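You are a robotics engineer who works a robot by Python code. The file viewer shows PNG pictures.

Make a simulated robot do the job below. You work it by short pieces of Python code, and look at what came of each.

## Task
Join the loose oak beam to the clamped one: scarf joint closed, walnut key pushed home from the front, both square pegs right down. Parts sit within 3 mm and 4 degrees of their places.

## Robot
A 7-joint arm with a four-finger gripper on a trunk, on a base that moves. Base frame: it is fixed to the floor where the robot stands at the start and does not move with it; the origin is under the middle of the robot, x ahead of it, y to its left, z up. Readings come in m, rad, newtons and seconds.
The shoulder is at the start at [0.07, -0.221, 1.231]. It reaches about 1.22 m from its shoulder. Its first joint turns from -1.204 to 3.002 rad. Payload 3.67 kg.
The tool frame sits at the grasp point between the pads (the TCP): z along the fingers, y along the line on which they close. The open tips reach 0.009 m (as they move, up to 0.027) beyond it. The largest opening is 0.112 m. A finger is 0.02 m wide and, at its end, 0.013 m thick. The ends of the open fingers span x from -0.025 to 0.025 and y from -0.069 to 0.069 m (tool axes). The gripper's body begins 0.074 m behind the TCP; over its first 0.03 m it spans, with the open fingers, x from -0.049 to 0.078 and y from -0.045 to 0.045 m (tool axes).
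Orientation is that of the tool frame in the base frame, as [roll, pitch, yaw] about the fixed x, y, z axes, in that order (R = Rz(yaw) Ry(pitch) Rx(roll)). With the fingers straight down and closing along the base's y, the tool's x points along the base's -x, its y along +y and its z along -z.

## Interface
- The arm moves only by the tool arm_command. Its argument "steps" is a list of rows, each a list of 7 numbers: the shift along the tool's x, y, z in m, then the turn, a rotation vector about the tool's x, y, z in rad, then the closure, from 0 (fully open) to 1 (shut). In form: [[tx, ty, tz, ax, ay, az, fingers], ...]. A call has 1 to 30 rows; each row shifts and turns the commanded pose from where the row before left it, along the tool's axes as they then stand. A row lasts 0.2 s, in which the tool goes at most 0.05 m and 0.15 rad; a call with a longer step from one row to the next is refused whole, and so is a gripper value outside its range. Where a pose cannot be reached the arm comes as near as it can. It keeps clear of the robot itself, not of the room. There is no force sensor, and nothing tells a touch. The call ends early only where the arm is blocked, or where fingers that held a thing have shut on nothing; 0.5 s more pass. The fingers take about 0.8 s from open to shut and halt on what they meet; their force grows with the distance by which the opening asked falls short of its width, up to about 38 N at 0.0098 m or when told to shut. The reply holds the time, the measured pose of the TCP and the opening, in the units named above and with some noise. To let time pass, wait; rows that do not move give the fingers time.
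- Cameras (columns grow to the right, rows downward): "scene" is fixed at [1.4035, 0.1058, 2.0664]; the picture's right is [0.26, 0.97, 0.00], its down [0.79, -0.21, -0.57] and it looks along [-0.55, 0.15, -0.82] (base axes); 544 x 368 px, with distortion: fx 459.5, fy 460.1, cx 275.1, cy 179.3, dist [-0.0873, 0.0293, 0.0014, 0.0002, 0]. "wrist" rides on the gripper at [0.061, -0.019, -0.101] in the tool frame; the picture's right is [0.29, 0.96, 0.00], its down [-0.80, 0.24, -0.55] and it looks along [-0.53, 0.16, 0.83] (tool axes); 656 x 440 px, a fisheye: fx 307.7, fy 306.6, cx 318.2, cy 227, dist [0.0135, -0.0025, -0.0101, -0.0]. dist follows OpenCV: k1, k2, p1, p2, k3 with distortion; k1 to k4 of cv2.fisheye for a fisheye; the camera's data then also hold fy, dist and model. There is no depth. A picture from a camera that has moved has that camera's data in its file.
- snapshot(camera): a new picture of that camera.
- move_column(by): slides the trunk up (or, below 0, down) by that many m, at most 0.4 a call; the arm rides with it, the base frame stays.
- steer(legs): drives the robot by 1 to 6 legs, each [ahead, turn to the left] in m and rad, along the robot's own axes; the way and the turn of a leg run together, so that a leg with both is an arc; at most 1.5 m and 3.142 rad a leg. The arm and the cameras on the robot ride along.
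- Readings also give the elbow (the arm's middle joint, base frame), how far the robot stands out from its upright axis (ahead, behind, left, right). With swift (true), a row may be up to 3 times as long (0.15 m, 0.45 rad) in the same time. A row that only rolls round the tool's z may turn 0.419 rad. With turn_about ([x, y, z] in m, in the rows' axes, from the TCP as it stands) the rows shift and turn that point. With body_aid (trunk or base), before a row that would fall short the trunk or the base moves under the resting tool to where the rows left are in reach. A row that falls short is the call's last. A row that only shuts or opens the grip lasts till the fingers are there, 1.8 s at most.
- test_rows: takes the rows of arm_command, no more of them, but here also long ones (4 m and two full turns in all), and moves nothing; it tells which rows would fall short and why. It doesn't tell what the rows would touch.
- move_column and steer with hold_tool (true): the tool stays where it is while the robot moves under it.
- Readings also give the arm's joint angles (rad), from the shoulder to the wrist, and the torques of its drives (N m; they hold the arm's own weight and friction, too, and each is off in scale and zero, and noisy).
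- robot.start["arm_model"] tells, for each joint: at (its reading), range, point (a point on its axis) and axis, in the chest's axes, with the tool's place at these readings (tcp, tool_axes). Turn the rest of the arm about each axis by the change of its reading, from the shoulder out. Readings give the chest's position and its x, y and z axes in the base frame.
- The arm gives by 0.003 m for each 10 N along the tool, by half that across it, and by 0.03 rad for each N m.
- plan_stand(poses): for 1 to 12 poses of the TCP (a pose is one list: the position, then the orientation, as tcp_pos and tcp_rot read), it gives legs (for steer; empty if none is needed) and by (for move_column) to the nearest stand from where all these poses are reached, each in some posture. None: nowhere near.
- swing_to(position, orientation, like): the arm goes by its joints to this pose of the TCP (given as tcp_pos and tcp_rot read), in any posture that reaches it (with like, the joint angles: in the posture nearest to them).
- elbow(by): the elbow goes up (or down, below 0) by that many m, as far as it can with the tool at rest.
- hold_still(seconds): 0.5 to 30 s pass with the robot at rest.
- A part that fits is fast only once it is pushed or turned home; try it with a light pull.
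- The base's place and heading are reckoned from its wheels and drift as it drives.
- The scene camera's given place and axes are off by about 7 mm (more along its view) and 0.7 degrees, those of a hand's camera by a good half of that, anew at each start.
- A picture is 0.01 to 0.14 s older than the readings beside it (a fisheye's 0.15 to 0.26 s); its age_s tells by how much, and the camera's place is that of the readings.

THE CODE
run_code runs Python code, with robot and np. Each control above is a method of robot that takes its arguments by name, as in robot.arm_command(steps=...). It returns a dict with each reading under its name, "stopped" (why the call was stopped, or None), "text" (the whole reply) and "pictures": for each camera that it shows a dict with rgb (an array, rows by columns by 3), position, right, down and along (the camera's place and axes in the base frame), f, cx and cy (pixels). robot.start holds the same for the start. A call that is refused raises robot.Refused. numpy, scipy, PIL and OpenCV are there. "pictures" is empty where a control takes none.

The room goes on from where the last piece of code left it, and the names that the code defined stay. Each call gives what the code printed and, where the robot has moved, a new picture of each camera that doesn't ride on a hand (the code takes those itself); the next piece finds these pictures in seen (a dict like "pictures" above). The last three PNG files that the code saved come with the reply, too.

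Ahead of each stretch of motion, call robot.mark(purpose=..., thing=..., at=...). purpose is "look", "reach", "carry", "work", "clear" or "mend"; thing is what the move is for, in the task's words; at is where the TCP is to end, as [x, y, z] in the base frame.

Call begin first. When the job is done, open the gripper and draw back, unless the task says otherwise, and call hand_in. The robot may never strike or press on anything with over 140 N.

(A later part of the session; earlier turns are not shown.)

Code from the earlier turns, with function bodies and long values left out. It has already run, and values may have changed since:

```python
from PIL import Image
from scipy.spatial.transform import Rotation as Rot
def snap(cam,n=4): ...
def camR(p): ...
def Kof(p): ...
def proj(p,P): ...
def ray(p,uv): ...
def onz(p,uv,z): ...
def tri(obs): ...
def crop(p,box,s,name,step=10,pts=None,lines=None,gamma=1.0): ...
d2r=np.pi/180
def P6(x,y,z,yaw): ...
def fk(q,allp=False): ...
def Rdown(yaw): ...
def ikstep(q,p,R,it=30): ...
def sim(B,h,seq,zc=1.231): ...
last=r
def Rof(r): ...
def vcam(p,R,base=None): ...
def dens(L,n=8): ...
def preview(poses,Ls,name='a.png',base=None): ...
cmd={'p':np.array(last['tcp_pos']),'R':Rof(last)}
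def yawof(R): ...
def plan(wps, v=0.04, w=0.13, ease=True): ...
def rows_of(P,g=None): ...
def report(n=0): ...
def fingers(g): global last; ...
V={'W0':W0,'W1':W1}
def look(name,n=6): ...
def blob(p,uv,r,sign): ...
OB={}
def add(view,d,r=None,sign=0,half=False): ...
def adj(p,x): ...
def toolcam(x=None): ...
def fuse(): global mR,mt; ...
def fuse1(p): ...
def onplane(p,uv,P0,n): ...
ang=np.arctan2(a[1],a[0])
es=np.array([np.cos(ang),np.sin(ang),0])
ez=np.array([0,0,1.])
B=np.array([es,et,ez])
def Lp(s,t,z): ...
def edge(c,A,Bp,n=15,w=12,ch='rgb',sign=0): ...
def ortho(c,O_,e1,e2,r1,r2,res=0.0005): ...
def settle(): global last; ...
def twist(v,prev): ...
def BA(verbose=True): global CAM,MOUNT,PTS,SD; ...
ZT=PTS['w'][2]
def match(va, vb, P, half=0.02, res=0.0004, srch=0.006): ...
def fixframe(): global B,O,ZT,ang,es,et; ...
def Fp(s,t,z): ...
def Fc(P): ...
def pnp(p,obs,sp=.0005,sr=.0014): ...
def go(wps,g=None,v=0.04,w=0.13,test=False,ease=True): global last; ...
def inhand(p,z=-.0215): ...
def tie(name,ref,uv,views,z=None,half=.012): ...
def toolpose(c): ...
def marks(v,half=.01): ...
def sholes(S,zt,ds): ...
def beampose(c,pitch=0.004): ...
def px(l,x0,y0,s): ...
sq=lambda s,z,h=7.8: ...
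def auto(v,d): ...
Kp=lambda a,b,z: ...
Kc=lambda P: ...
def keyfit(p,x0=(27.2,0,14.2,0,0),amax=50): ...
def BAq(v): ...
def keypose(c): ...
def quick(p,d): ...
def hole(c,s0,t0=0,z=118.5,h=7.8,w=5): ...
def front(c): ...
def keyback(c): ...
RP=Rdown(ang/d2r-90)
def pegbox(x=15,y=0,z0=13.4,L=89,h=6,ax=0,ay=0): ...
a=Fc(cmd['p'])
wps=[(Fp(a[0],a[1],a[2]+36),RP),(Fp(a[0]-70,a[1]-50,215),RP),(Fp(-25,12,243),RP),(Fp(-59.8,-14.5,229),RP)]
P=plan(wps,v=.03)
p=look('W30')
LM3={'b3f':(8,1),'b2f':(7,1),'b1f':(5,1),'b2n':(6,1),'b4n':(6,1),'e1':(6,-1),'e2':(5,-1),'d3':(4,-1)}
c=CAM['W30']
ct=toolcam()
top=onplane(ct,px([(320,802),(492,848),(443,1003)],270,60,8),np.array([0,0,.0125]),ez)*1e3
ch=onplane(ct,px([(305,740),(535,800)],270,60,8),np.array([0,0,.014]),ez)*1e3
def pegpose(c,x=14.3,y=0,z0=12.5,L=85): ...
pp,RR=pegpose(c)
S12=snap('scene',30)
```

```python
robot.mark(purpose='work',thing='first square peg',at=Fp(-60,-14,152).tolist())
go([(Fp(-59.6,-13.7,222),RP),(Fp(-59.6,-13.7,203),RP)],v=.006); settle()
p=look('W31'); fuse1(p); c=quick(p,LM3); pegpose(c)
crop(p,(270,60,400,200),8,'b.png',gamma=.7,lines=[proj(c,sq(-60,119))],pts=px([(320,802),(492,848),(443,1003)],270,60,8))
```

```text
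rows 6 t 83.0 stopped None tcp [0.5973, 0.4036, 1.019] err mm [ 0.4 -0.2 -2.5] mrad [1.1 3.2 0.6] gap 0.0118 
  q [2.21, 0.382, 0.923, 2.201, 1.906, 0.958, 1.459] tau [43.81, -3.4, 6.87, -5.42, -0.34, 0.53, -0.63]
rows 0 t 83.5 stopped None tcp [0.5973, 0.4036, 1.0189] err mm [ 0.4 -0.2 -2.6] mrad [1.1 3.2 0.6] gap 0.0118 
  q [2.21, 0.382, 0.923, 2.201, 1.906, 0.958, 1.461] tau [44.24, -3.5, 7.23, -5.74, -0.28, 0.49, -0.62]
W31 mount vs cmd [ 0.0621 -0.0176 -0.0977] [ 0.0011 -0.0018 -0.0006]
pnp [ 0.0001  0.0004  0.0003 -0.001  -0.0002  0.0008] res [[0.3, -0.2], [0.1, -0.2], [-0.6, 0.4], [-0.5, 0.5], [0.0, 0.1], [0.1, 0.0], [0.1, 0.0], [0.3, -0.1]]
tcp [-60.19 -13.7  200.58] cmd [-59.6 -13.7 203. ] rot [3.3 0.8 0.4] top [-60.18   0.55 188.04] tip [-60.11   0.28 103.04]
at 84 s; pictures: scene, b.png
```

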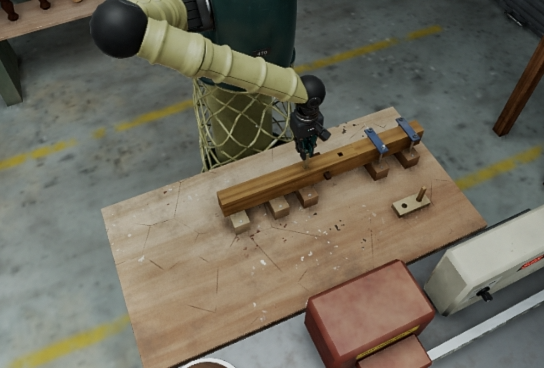

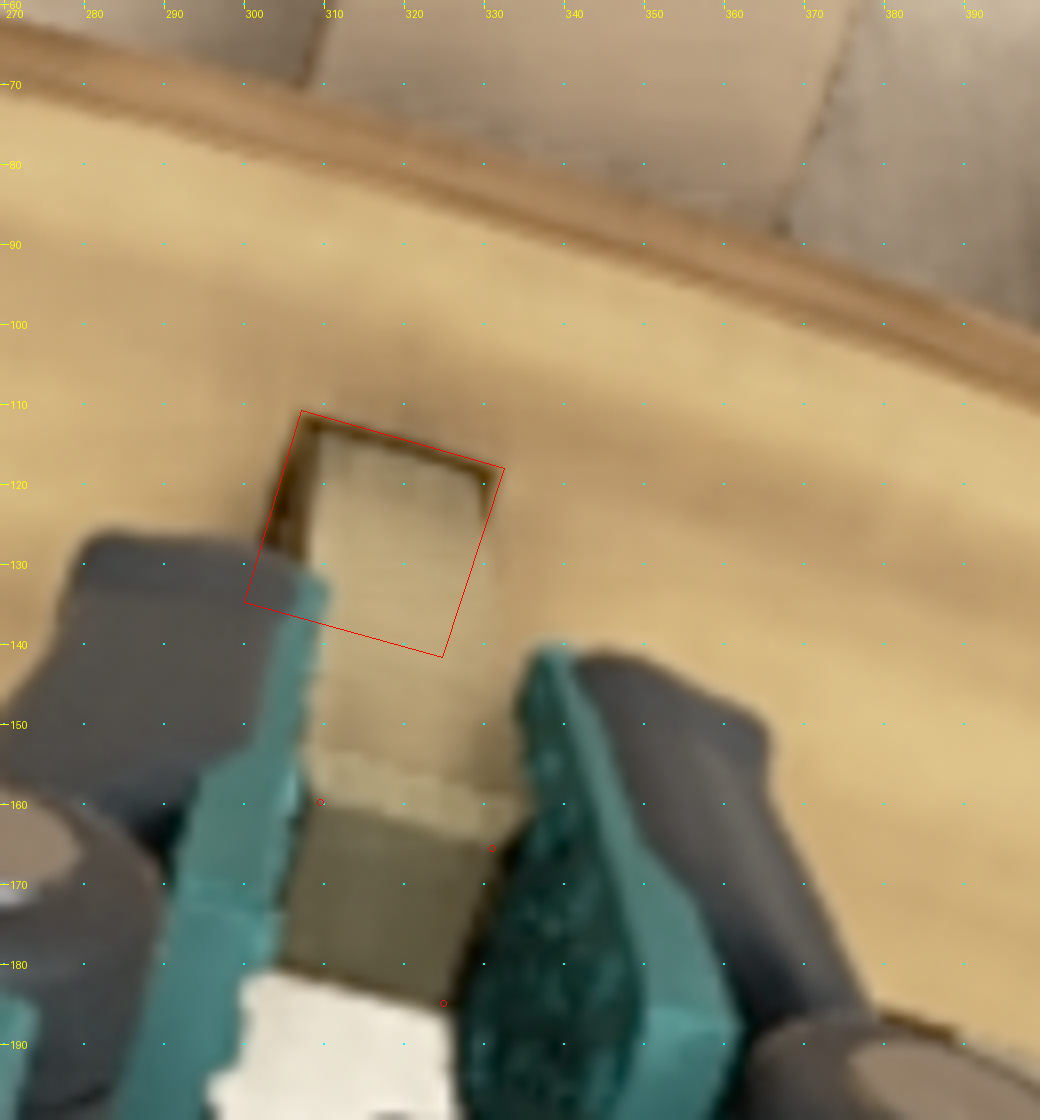

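```python
go([(Fp(-59.3,-14.0,152),RP)],v=.007); settle()
p=look('W32'); fuse1(p); c=adj(p,MOUNT)
LM4={'b3f':(11,1),'b2f':(9,1),'b1f':(6,1),'e1':(6,-1),'e2':(5,-1),'b4n':(6,1)}
c=quick(p,LM4); pegpose(c)
crop(p,(0,0,656,440),2,'a.png',step=50,gamma=.8,pts=proj(c,[PTS[k] for k in LM4]))
crop(p,(270,80,400,220),8,'b.png',gamma=.7,lines=[proj(c,sq(-60,119))],pts=px([(320,802),(492,848),(443,1003)],270,60,8))
```

```text
rows 9 t 85.5 stopped None tcp [0.5965, 0.4039, 0.9719] err mm [-0.1 -0.2  1.4] mrad [-2.7 -6.5  0.6] gap 0.0118 
  q [2.155, 0.34, 0.867, 2.199, 1.806, 0.894, 1.524] tau [42.83, -1.89, 5.39, -4.48, -0.44, 0.3, -0.62]
rows 0 t 86.0 stopped None tcp [0.5965, 0.4036, 0.9718] err mm [-0.1 -0.5  1.3] mrad [ 0.1 -5.  -1.4] gap 0.0118 
  q [2.155, 0.342, 0.867, 2.201, 1.806, 0.892, 1.524] tau [42.57, -2.8, 6.07, -4.56, -0.32, 0.48, -0.65]
W32 mount vs cmd [ 0.0609 -0.0179 -0.1005] [-0.0018  0.0043 -0.0007]
pnp [ 0.0003 -0.0006  0.0003  0.0003 -0.0007  0.0013] res [[0.5, -0.3], [-0.1, -0.4], [-1.8, 0.9], [0.4, 0.3], [0.3, 0.5], [-0.3, -2.0]]
tcp [-59.78 -13.58 152.06] cmd [-59.3 -14.  152. ] rot [-5.  -1.2 -1.3] top [-59.81   0.79 139.63] tip [-59.92   1.21  54.63]
at 86 s; pictures: scene, a.png, b.png
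```

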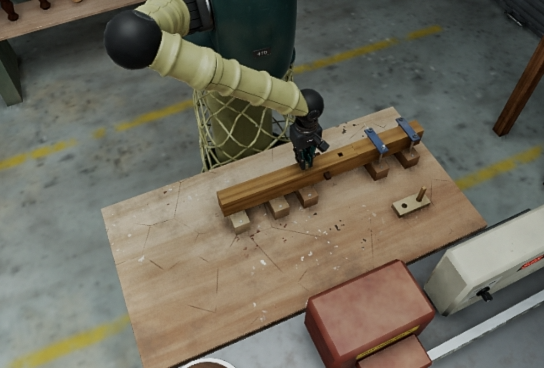

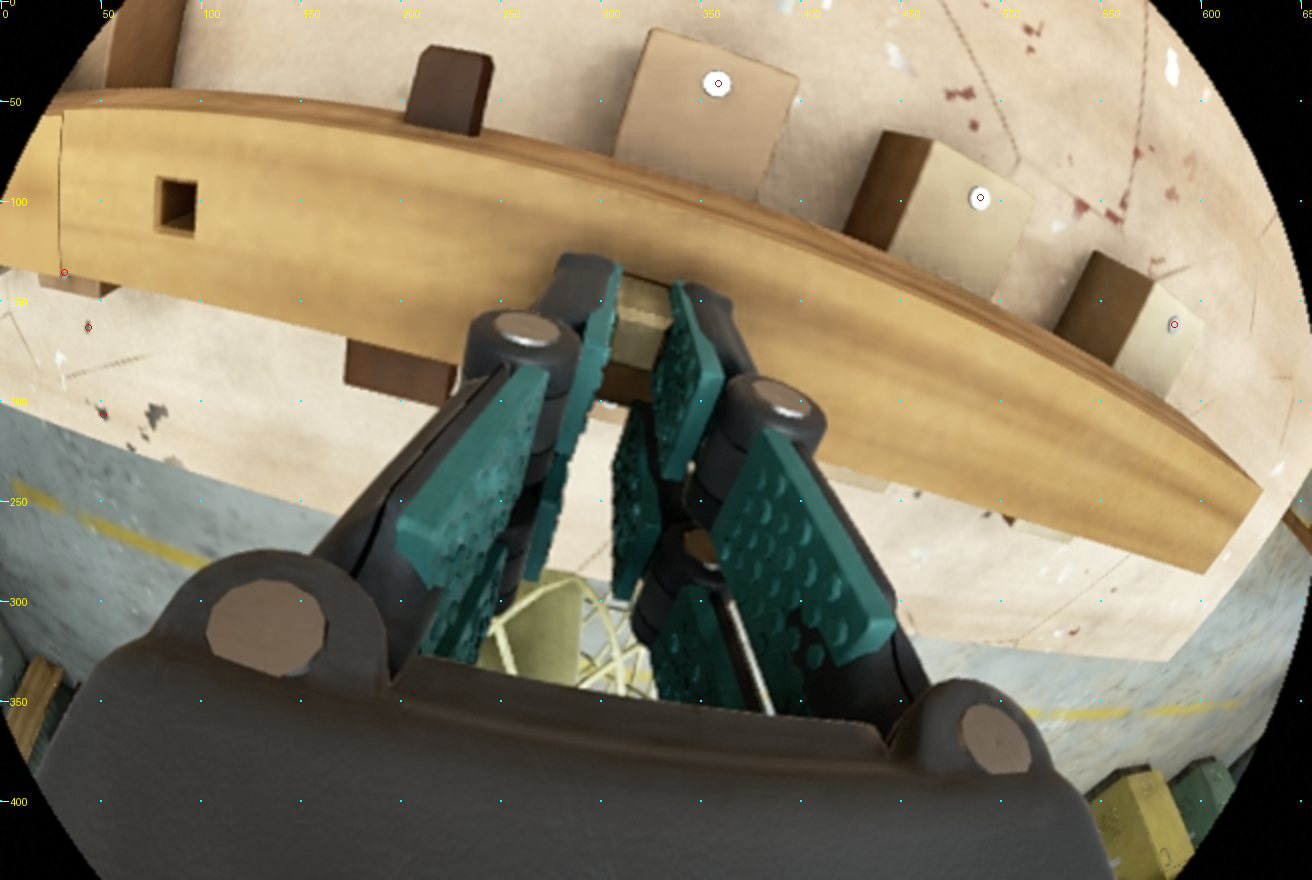

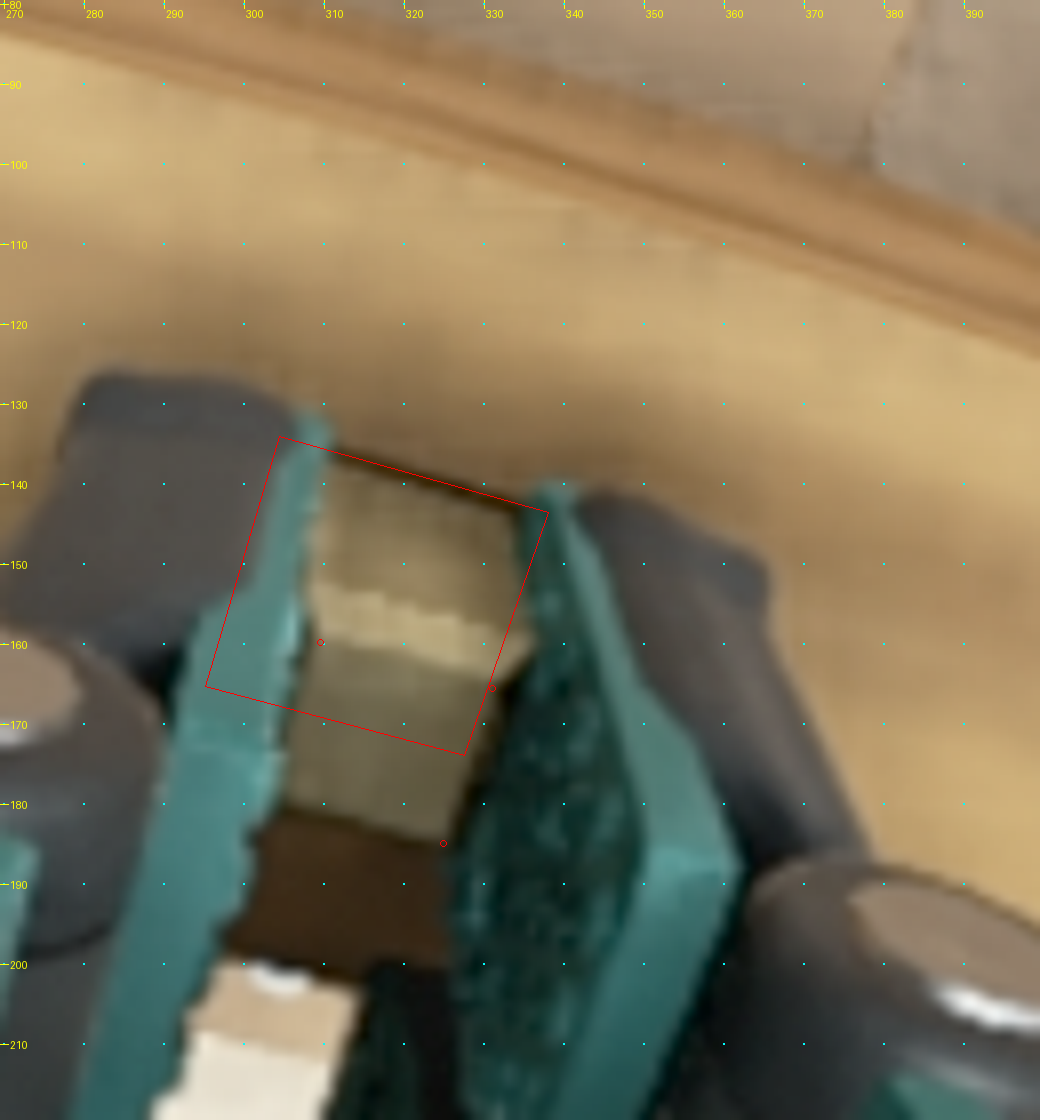

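```python
go([(Fp(-59.3,-14.2,147),RP)],v=.005); settle()
p=look('W33'); fuse1(p); LM4={'b3f':(11,1),'b2f':(9,1),'e1':(6,-1),'e2':(5,-1),'w':(13,1)}
c=quick(p,LM4); pegpose(c); pegpose(quick(V['W32'],LM4))
Image.fromarray(np.dstack([V['W32']['rgb'][...,1],p['rgb'][...,1],p['rgb'][...,1]])).resize((1312,880),Image.BICUBIC).save('b.png')
```

```text
rows 3 t 86.7 stopped None tcp [0.5962, 0.4036, 0.9716] err mm [-0.2 -0.5  6.1] mrad [-1.2 -9.3 -1.4] gap 0.0118 
  q [2.155, 0.34, 0.866, 2.201, 1.801, 0.89, 1.527] tau [35.51, -4.79, 1.3, -3.1, -0.36, 0.04, -0.62]
rows 0 t 87.2 stopped None tcp [0.5962, 0.4036, 0.9716] err mm [-0.2 -0.5  6.1] mrad [ -1.1 -10.3  -1.4] gap 0.0118 
  q [2.157, 0.34, 0.866, 2.203, 1.799, 0.89, 1.529] tau [36.42, -4.79, 1.58, -3.14, -0.46, 0.13, -0.63]
W33 mount vs cmd [ 0.0599 -0.017  -0.1047] [-0.0013  0.0103 -0.0013]
pnp [ 0.0001 -0.0006  0.      0.0006 -0.     -0.0002] res [[0.2, -0.2], [-0.2, -0.2], [0.0, -0.0], [0.1, 0.0], [-0.2, 0.2]]
tcp [-60.1  -13.89 151.63] cmd [-59.3 -14.2 147. ] rot [-10.7  -1.7   0.6] top [-60.12   0.54 139.28] tip [-60.26   1.45  54.29]
pnp [ 0.0003 -0.0005  0.0002  0.0005  0.0003 -0.0002] res [[0.5, -0.1], [-0.3, -0.1], [0.1, -0.1], [0.1, 0.1], [-0.3, 0.0]]
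tcp [-59.9  -13.53 152.15] cmd [-59.3 -14.2 147. ] rot [-5.2 -1.2  0.5] top [-59.91   0.83 139.73] tip [-60.01   1.27  54.73]
at 87 s; pictures: scene, b.png
```

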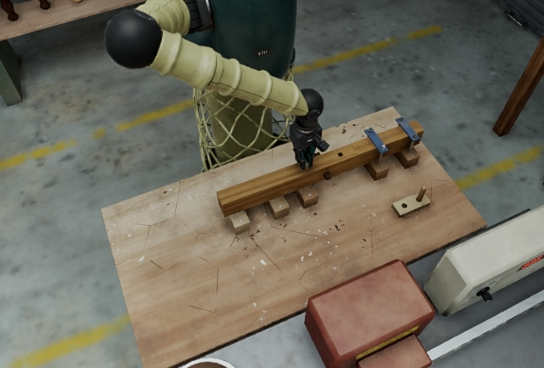

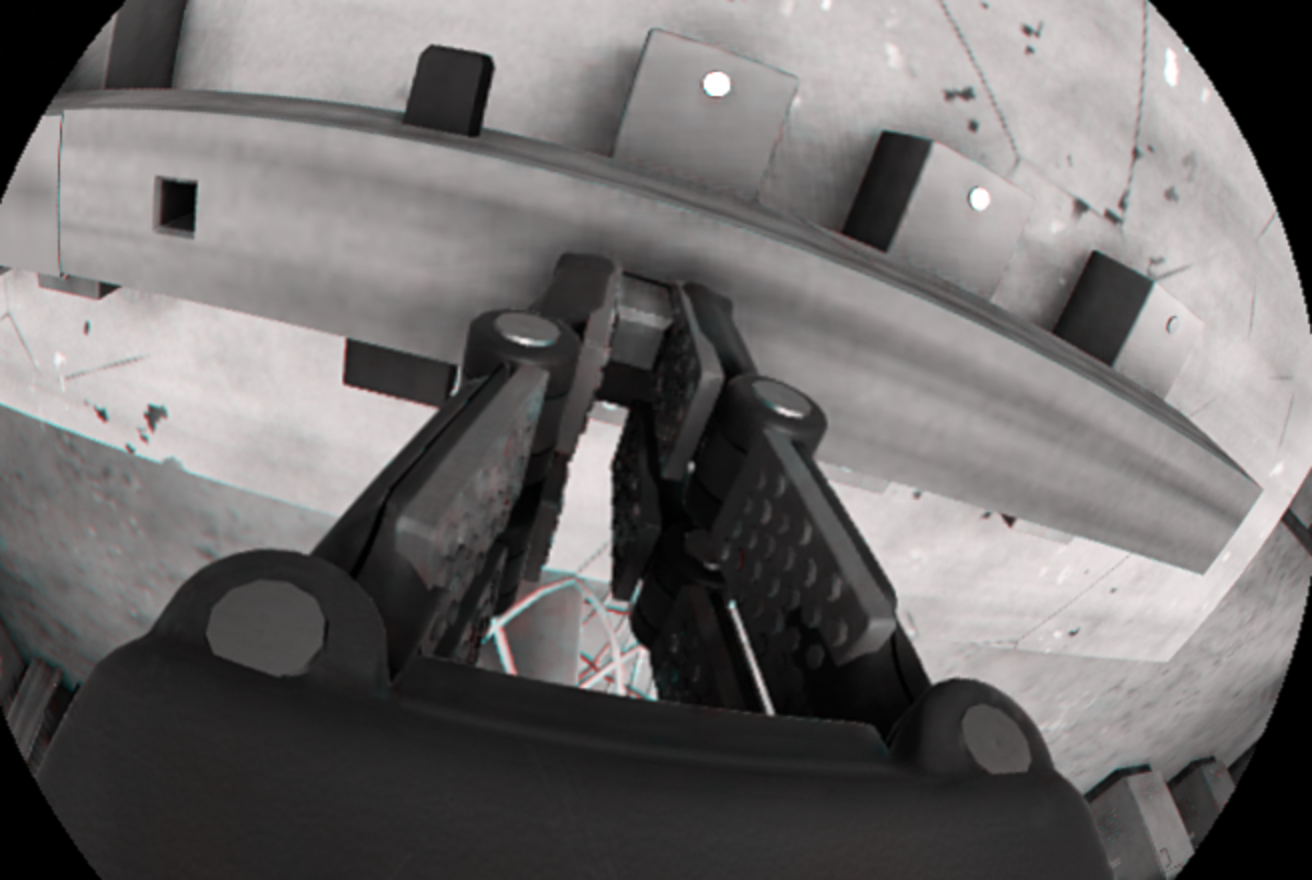

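```python
robot.mark(purpose='clear',thing='first square peg',at=Fp(-58,-13,180).tolist())
go([(Fp(-59.3,-14.2,153),RP)],v=.016)
fingers(0.66)
b=Fc(PTS['pB']); gB=Fp(b[0]+.4,b[1]-15.6,102.5)
robot.mark(purpose='reach',thing='second square peg',at=gB.tolist())
wps=[(Fp(-58,-13.5,178),RP),(Fp(10,32,192),RP),(Fp(190,150,170),RP),(Fp(b[0]-1,b[1]-16.5,128),RP),(gB,RP)]
P=plan(wps,v=.032); print(np.array([Fc(x) for x,R in P]).round(0).tolist())
go(wps,v=.032); settle()
p=look('W34'); fuse1(p)
crop(p,(220,40,440,240),5,'a.png',gamma=.7,step=20,lines=[proj(ct,L) for L in pegbox(15,0,12.5,81)])
```

```text
rows 1 t 87.7 stopped None tcp [0.5963, 0.4036, 0.9718] err mm [-0.1 -0.5  0.3] mrad [-1.2 -9.3 -1.4] gap 0.0118 
  q [2.159, 0.34, 0.867, 2.204, 1.803, 0.892, 1.529] tau [44.26, -2.14, 7.62, -3.66, 0.15, 0.46, -0.62]
rows 1 t 88.3 stopped None tcp [0.5958, 0.4027, 0.9712] err mm [-0.6 -1.4 -0.3] mrad [ 1.7 -0.8 -0.4] gap 0.0376 
  q [2.155, 0.344, 0.867, 2.201, 1.81, 0.892, 1.52] tau [44.53, -2.02, 7.05, -4.54, -0.16, 0.13, -0.62]
[[-59.0, -14.0, 165.0], [-50.0, -9.0, 184.0], [-26.0, 8.0, 189.0], [-1.0, 25.0, 192.0], [24.0, 41.0, 192.0], [49.0, 58.0, 191.0], [74.0, 75.0, 189.0], [99.0, 91.0, 186.0], [124.0, 108.0, 183.0], [149.0, 124.0, 179.0], [174.0, 140.0, 174.0], [199.0, 155.0, 167.0], [223.0, 170.0, 156.0], [243.0, 182.0, 138.0], [248.0, 184.0, 115.0], [248.0, 185.0, 102.0]]
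rows 16 t 92.1 stopped None tcp [0.7497, 0.7383, 0.9187] err mm [ 1.9  1.  -2.3] mrad [ 1.7 -0.8 -0.4] gap 0.0376 
  q [1.824, -0.209, 1.025, 1.25, 2.04, 1.112, 1.225] tau [56.62, 3.36, 9.0, -7.04, -0.23, 0.02, -0.65]
rows 0 t 92.6 stopped None tcp [0.7498, 0.7385, 0.9183] err mm [ 2.   1.2 -2.7] mrad [ 1.7 -0.8 -0.4] gap 0.0376 
  q [1.824, -0.209, 1.025, 1.25, 2.04, 1.112, 1.223] tau [57.76, 4.06, 8.99, -6.94, -0.17, -0.04, -0.62]
W34 mount vs cmd [ 0.0626 -0.0183 -0.0975] [0.0014 0.0002 0.0002]
at 93 s; pictures: scene, a.png
```

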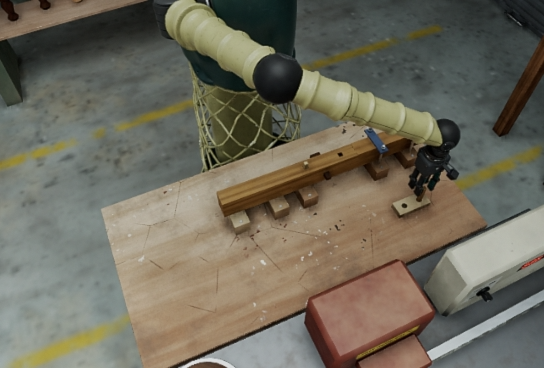

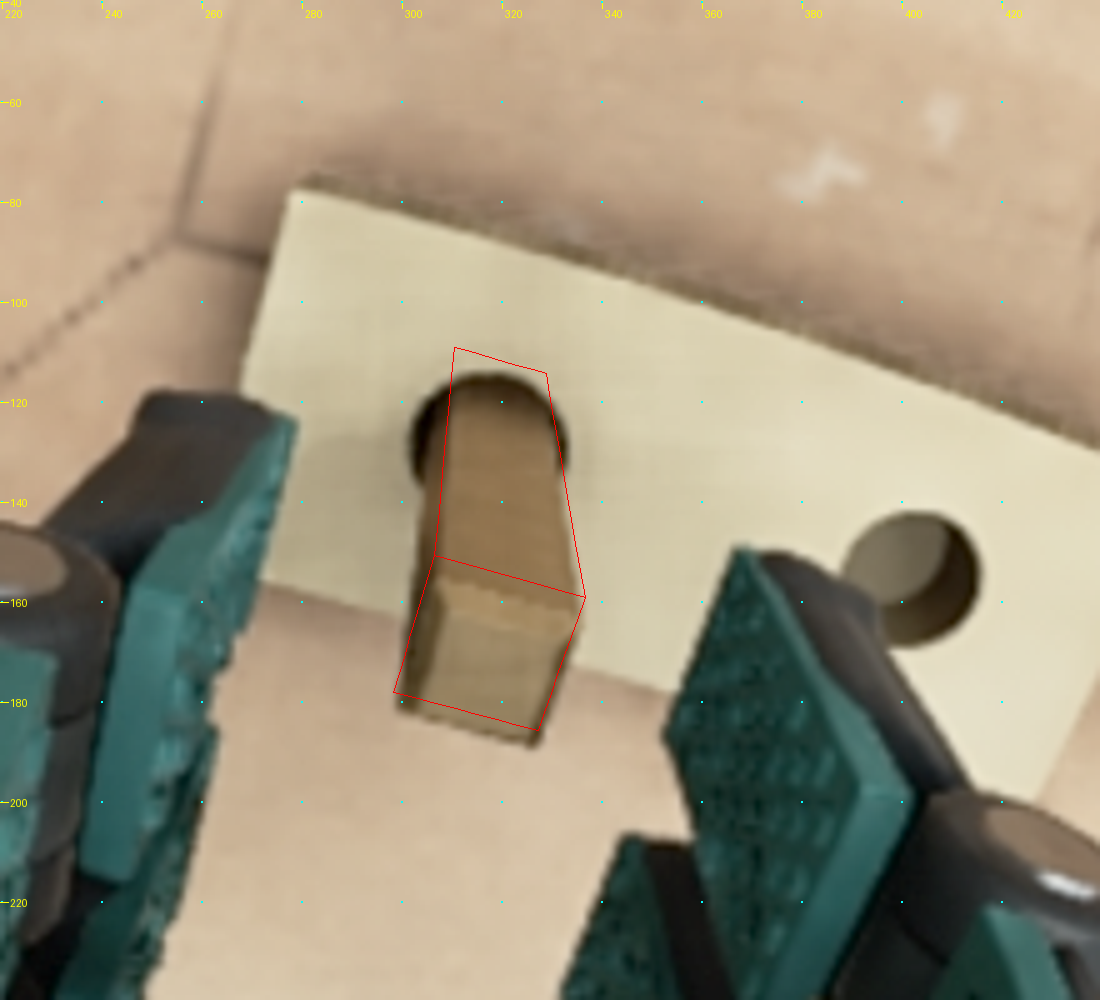

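```python
fingers(1.0)
assert 0.009<last['finger_gap']<0.014
robot.mark(purpose='carry',thing='second square peg',at=Fp(60,-13.5,150).tolist())
a=Fc(cmd['p'])
wps=[(Fp(a[0]+.5,a[1]+1,a[2]+36),RP),(Fp(a[0]-58,a[1]-52,215),RP),(Fp(88,16,241),RP),(Fp(60.4,-12.8,227.5),RP)]
go(wps,v=.03); settle()
p=look('W35'); fuse1(p); c=adj(p,MOUNT)
crop(p,(0,0,656,440),2,'a.png',step=50,gamma=.8,pts=proj(c,[PTS[k] for k in PTS if k[0] not in 'Lk']))
crop(p,(270,60,400,200),8,'b.png',gamma=.7)
crop(p,(270,60,400,200),8,'c.png',gamma=.7,lines=[proj(ct,L) for L in pegbox(13.7,0,12.3,80)]+[proj(c,sq(60,119))])
```

```text
rows 1 t 93.4 stopped None tcp [0.749, 0.7369, 0.9186] err mm [ 1.2 -0.4 -2.4] mrad [ 1.7 -0.8 -0.4] gap 0.0119 
  q [1.824, -0.209, 1.025, 1.248, 2.04, 1.112, 1.223] tau [57.58, 3.42, 8.95, -7.01, -0.16, 0.12, -0.63]
rows 14 t 96.8 stopped None tcp [0.5828, 0.5218, 1.0427] err mm [ 2.7 -0.9 -3.3] mrad [-4.4 -1.7 -1.4] gap 0.0119 
  q [2.187, 0.175, 1.049, 2.058, 2.005, 0.993, 1.532] tau [45.51, 2.55, 8.21, -6.85, -0.22, 0.2, -0.65]
rows 0 t 97.3 stopped None tcp [0.5828, 0.5217, 1.0428] err mm [ 2.7 -1.  -3.2] mrad [-2.3 -2.4 -1.4] gap 0.0119 
  q [2.187, 0.175, 1.049, 2.058, 2.005, 0.993, 1.532] tau [45.64, 3.03, 8.65, -6.57, -0.23, 0.21, -0.69]
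W35 mount vs cmd [ 0.0619 -0.0168 -0.0971] [-0.0036 -0.0001 -0.002 ]
at 97 s; pictures: scene, a.png, b.png, c.png
```

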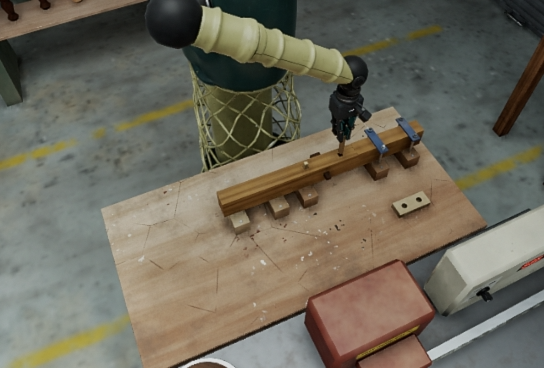

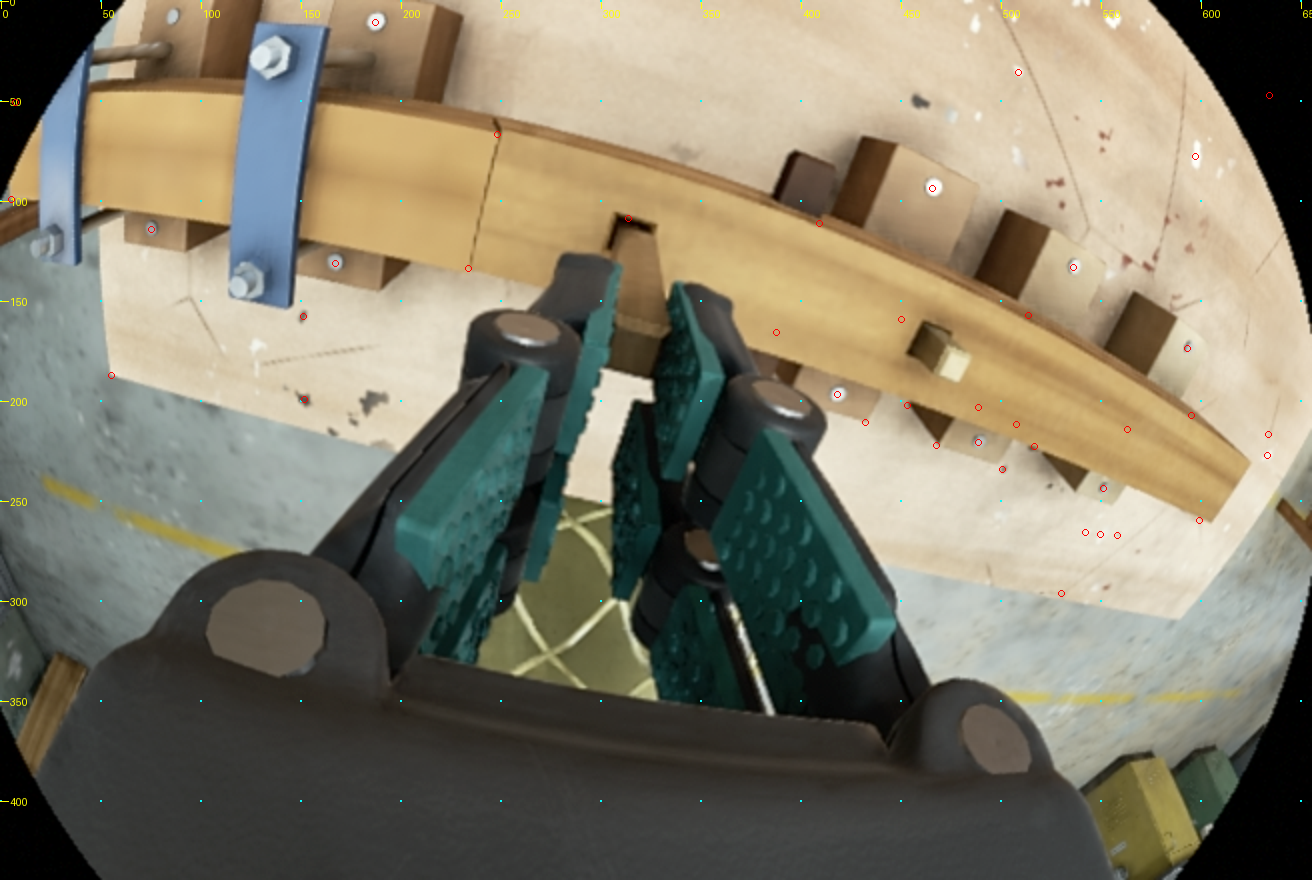

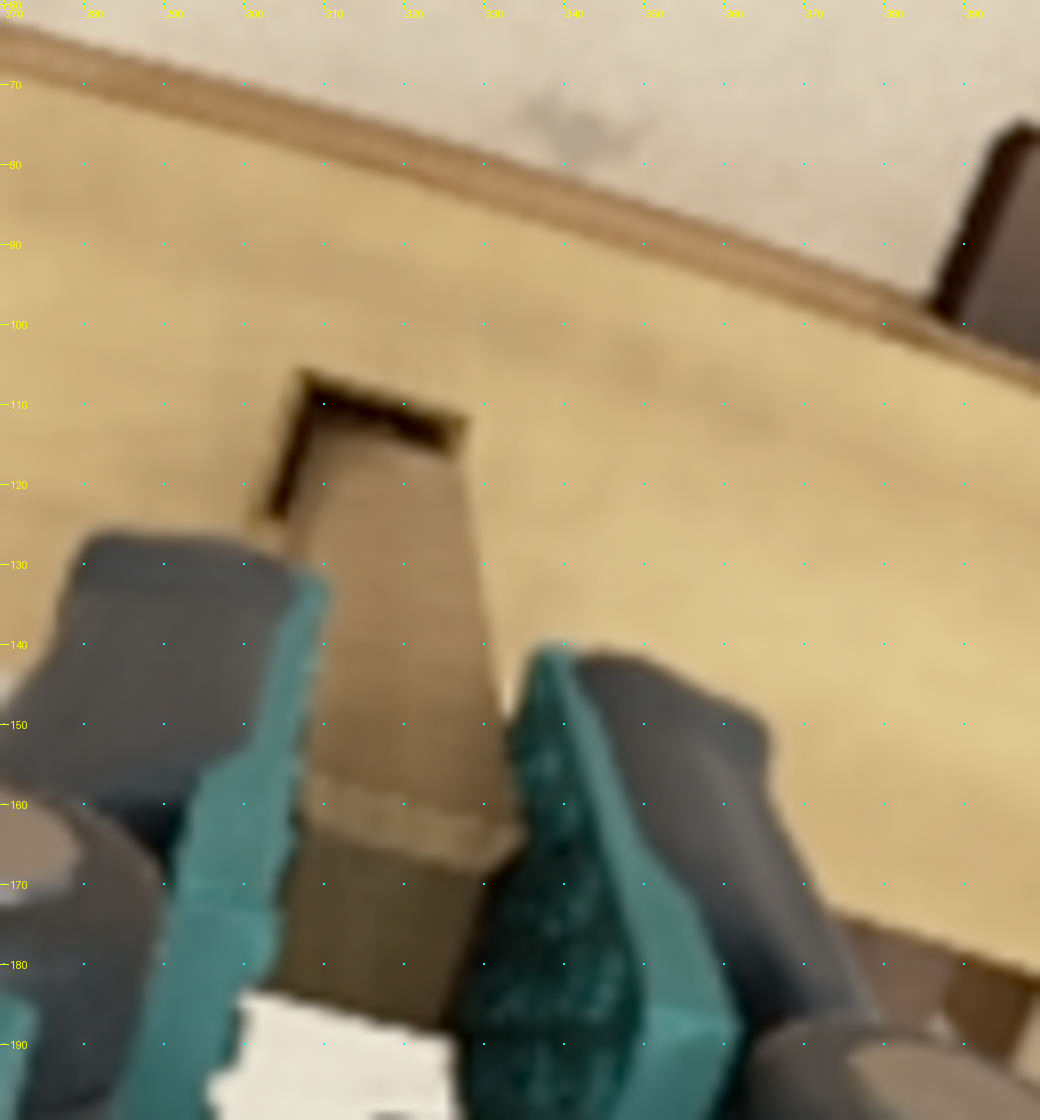

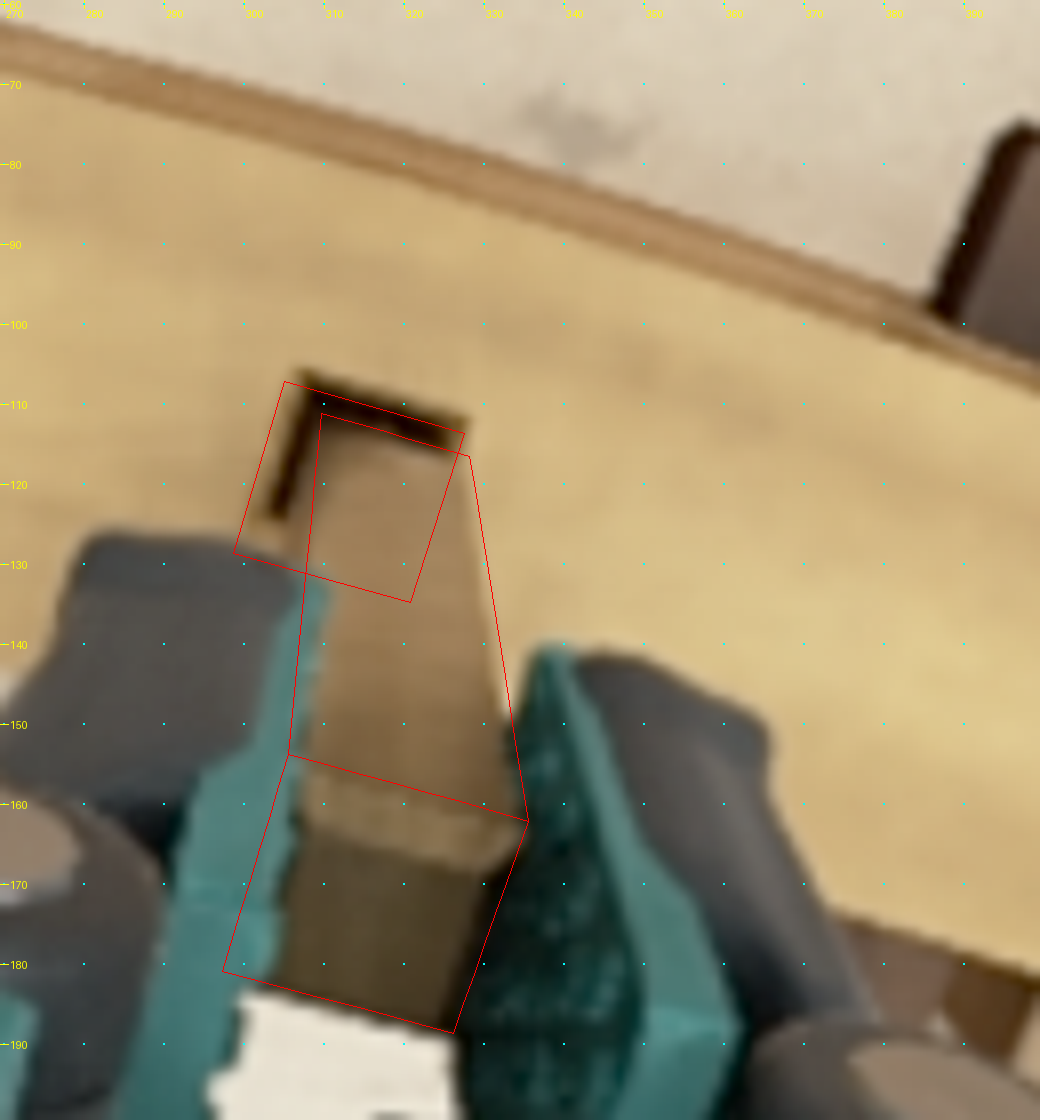

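```python
LM5={'b3f':(7,1),'b2f':(5,1),'b3n':(6,1),'b4f':(8,1),'b4n':(6,1),'b5n':(5,1),'e1':(6,-1),'e2':(5,-1)}
auto('W35',LM5); BAq('W35'); c=CAM['W35']; ct=toolcam()
print('h2 corners',Fc(onz(c,px([(300,367),(472,417),(250,535)],270,60,8),ZT+.119)))
print('top',onplane(ct,px([(315,822),(482,872),(437,1025)],270,60,8),np.array([0,0,.011]),ez)*1e3)
print('low edge',onplane(ct,px([(318,420),(462,462)],270,60,8),np.array([0,0,.0918]),ez)*1e3)
pegpose(c,13.7,0,11)
print('peg1 top',Fc(tri([(c,(477,182)),(CAM['S0'],blob(snap('scene',20),(306,162),4,1))])[0]))
```

```text
['mount [0.0039 0.0022 0.0028 0.005  0.0045 0.0031] sd [0.0002 0.0003 0.0006 0.0011 0.0008 0.0006] cost 89.11338932051495 fing [-0.0001 -0.      0.0003 -0.    ]', 'W35 [-0.0001  0.      0.0004 -0.0003 -0.0004 -0.      0.005 ] rms 0.12 []']
O [0.6017 0.4648 0.8184] ang 98.46889324298643 scale 1.0001366725862133 rms 0.45228208713405543
h2 corners [[ 67.     9.01 119.  ]
 [ 52.19   8.95 119.  ]
 [ 66.99  -6.2  119.  ]]
top [[17.1741 -3.9181 11.    ]
 [16.9755  4.4792 11.    ]
 [ 8.4801  4.8553 11.    ]]
low edge [[19.2185 -6.14   91.8   ]
 [19.1591  5.5262 91.8   ]]
tcp [ 58.96 -11.46 224.16] cmd [ 60.38 -12.85 227.57] rot [-0.6 -2.8  0.6] top [ 58.94   2.25 213.17] tip [ 58.7    2.3  128.17]
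peg1 top [-59.92  -0.86 145.29]
at 97 s; pictures: none, as the robot has not moved
```

```python
def edges(c,segs):
    for t,ch in((-25,'rgb'),(25,'y')):
        o=[]
        for a,b in segs:
            e=edge(c,Fp(a,t+.5,119),Fp(b,t+.5,119),n=10,w=2.8,ch=ch,sign=0); o.append(np.median(Fc(onz(c,e,ZT+.119))[:,1]).round(2))
        print(t,dict(zip(segs,map(float,o))))
segs=((-330,-260),(-230,-150),(-140,-90),(0,25),(90,106),(114,135),(135,160))
edges(CAM['W30'],segs); edges(c,segs)
crop(V['W35'],(200,40,300,150),9,'a.png',gamma=.8)
crop(V['W33'],(0,35,110,150),8,'b.png',gamma=.8)
```

```text
-25 {(-330, -260): -25.59, (-230, -150): -25.44, (-140, -90): -25.25, (0, 25): -25.1, (90, 106): -24.99, (114, 135): -25.1, (135, 160): -25.16}
25 {(-330, -260): 25.6, (-230, -150): 24.81, (-140, -90): 24.96, (0, 25): 25.02, (90, 106): 25.08, (114, 135): 25.02, (135, 160): 25.01}
-25 {(-330, -260): -25.74, (-230, -150): -25.26, (-140, -90): -24.68, (0, 25): -24.27, (90, 106): -23.72, (114, 135): -24.87, (135, 160): -25.03}
25 {(-330, -260): 26.58, (-230, -150): 25.2, (-140, -90): 25.67, (0, 25): 26.12, (90, 106): 26.43, (114, 135): 25.1, (135, 160): 25.16}
at 97 s; pictures: a.png, b.png
```

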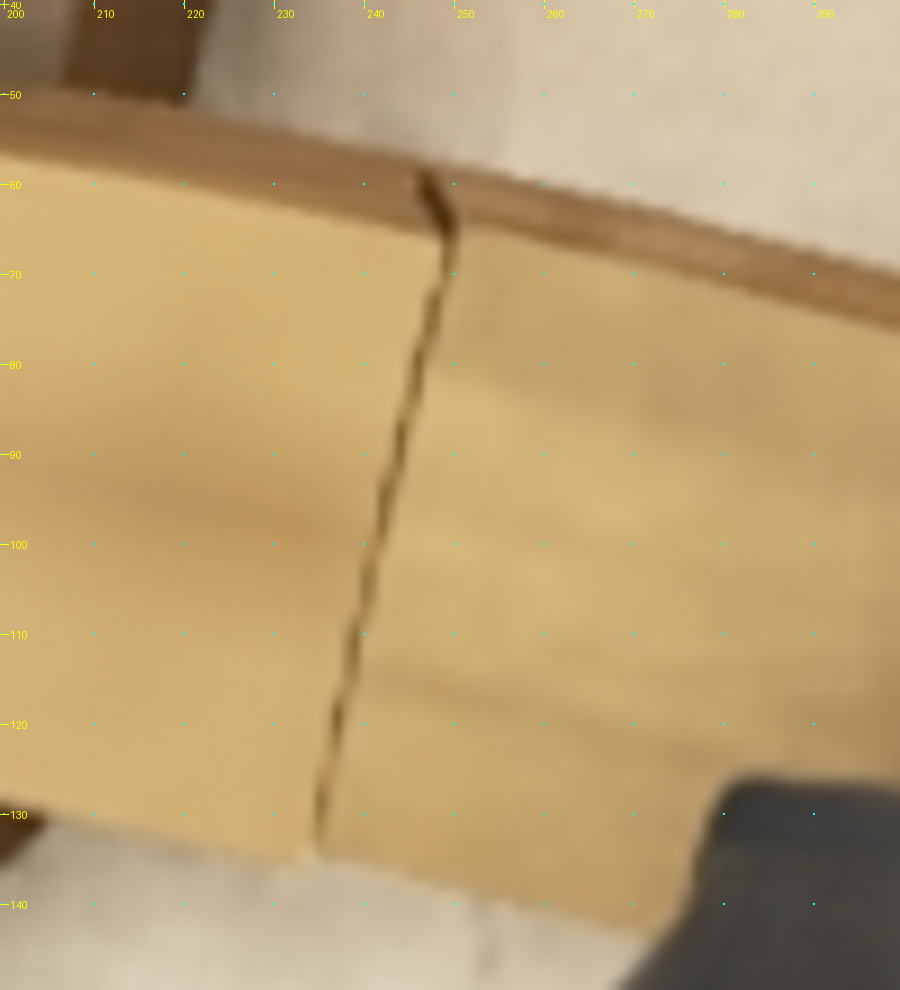

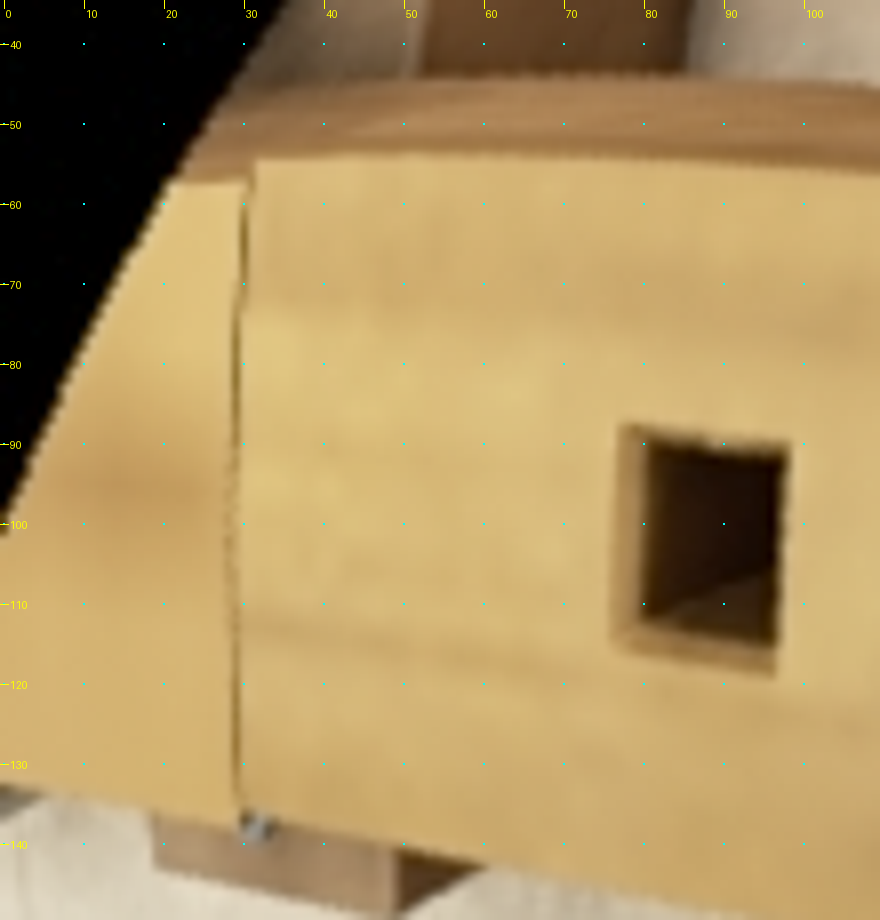

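```python
print('peg1 top',Fc(onplane(c,[(477,182)],Fp(-60,0,0),es)))
robot.mark(purpose='work',thing='second square peg',at=Fp(60,-13.3,150).tolist())
go([(Fp(61,-13.3,220),RP),(Fp(61,-13.4,208),RP),(Fp(61,-14.3,188),RP)],v=.006); settle()
p=look('W36'); fuse1(p); c=quick(p,LM5); pegpose(c,13.2,0,11); edges(c,segs[2:])
crop(p,(270,60,400,200),8,'b.png',gamma=.7,lines=[proj(c,sq(60,119))],pts=px([(315,822),(482,872),(437,1025)],270,60,8))
```

```text
peg1 top [[-60.     2.02 141.65]]
rows 9 t 99.5 stopped None tcp [0.5796, 0.5215, 1.0047] err mm [ 1.  -1.6 -1.7] mrad [-2.3 -2.4 -1.4] gap 0.0119 
  q [2.15, 0.147, 1.005, 2.063, 1.948, 0.941, 1.569] tau [46.46, 2.2, 7.77, -5.77, -0.18, 0.27, -0.65]
rows 0 t 100.0 stopped None tcp [0.5797, 0.5215, 1.0047] err mm [ 1.1 -1.6 -1.7] mrad [-2.3 -2.4 -1.4] gap 0.0119 
  q [2.152, 0.147, 1.005, 2.063, 1.948, 0.941, 1.569] tau [46.09, 3.69, 8.58, -5.21, -0.17, 0.24, -0.64]
W36 mount vs cmd [ 0.0623 -0.0163 -0.0989] [-0.0005  0.0019  0.001 ]
pnp [-0.0001 -0.0003  0.0006  0.0003 -0.0002 -0.0018] res [[-0.3, -0.3], [-0.3, 0.0], [-0.2, -0.3], [0.2, -0.4], [0.3, 0.3], [-0.2, 0.6], [0.2, -0.1], [0.2, -0.0]]
tcp [ 59.3  -13.24 185.81] cmd [ 61.  -14.3 188. ] rot [-1.9 -0.3  0.8] top [ 59.3   -0.01 174.84] tip [59.27  0.15 89.84]
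-25 {(-140, -90): -25.25, (0, 25): -25.25, (90, 106): -24.78, (114, 135): -25.34, (135, 160): -25.32}
25 {(-140, -90): 25.06, (0, 25): 24.7, (90, 106): 24.54, (114, 135): 24.81, (135, 160): 24.82}
at 100 s; pictures: scene, b.png
```

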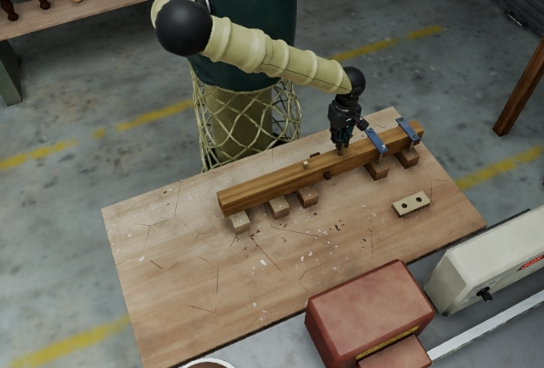

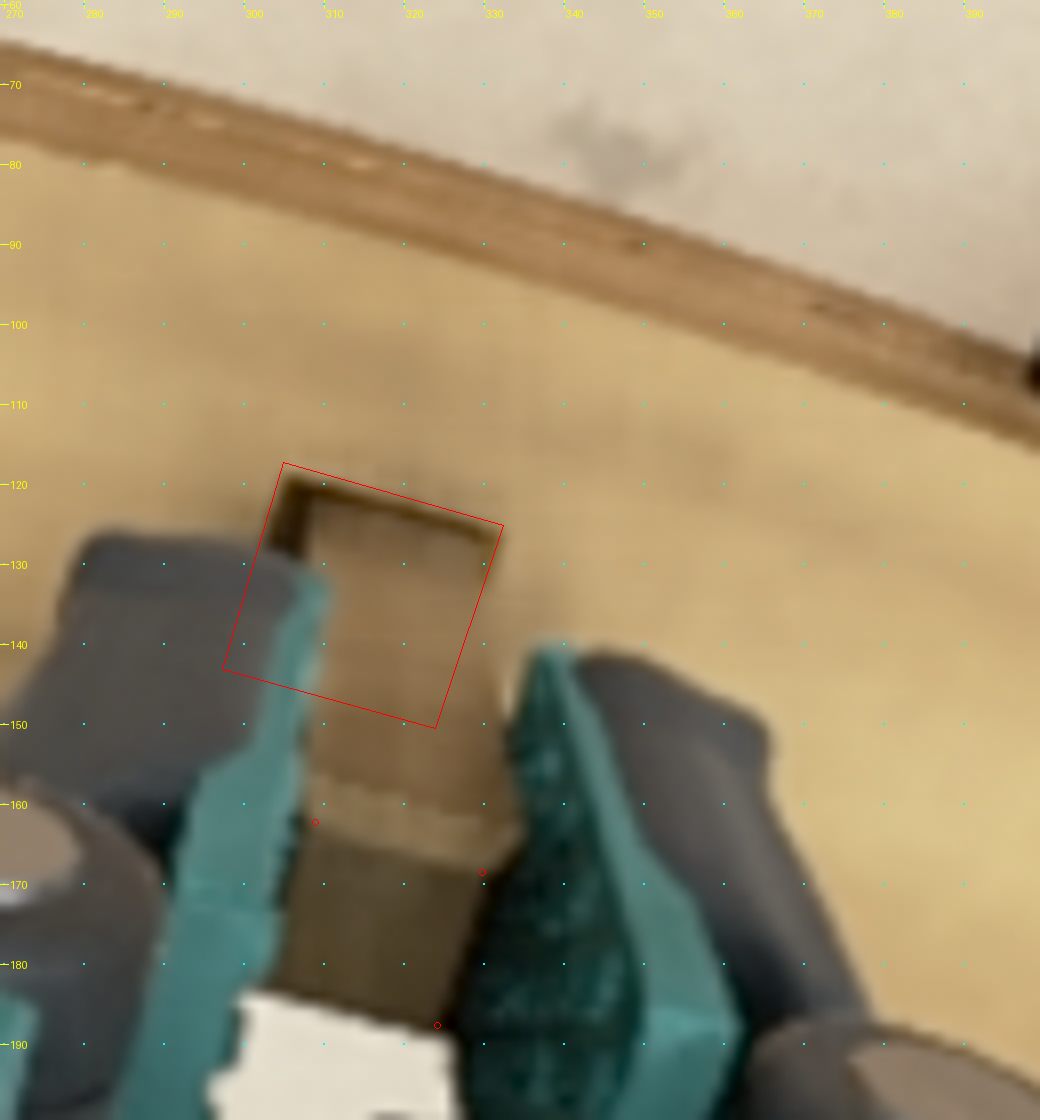

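```python
go([(Fp(61.3,-14.0,146),RP)],v=.006); settle()
p=look('W37'); fuse1(p); c=adj(p,MOUNT)
LM6={'b3f':(8,1),'b2f':(6,1),'b4f':(10,1),'e1':(7,-1),'e2':(6,-1)}
c=quick(p,LM6); pegpose(c,13.2,0,11); edges(c,segs[1:3]+segs[4:])
crop(p,(0,0,656,440),2,'a.png',step=50,gamma=.8,pts=proj(c,[PTS[k] for k in LM6]))
crop(p,(270,80,400,220),8,'b.png',gamma=.7,lines=[proj(c,sq(60,119))],pts=px([(315,822),(482,872),(437,1025)],270,60,8))
```

```text
rows 9 t 102.0 stopped None tcp [0.5785, 0.5226, 0.9691] err mm [-0.3 -0.8  4.7] mrad [ 1.8 -7.8 -1.4] gap 0.0119 
  q [2.119, 0.119, 0.963, 2.063, 1.887, 0.892, 1.609] tau [35.3, 0.4, 0.54, -3.19, -0.1, 0.38, -0.65]
rows 0 t 102.5 stopped None tcp [0.5785, 0.5224, 0.9691] err mm [-0.3 -1.   4.7] mrad [ 3.  -9.7 -1.4] gap 0.0119 
  q [2.119, 0.119, 0.963, 2.065, 1.885, 0.89, 1.611] tau [36.54, -0.26, 0.66, -3.1, -0.27, 0.29, -0.59]
W37 mount vs cmd [ 0.0605 -0.0159 -0.1069] [0.0012 0.01   0.0012]
pnp [ 0.0001 -0.      0.0001  0.      0.0005 -0.0006] res [[0.1, -0.2], [-0.2, 0.1], [-0.2, -0.1], [0.3, 0.1], [0.2, 0.2]]
tcp [ 59.71 -14.02 151.31] cmd [ 61.3 -14.  146. ] rot [-10.    1.3   0.1] top [ 59.72  -0.71 140.44] tip [59.84  0.15 55.45]
-25 {(-230, -150): -25.37, (-140, -90): -25.49, (90, 106): -25.48, (114, 135): -25.16, (135, 160): -25.06}
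25 {(-230, -150): 25.02, (-140, -90): 24.9, (90, 106): 24.67, (114, 135): 24.96, (135, 160): 24.98}
at 103 s; pictures: scene, a.png, b.png
```

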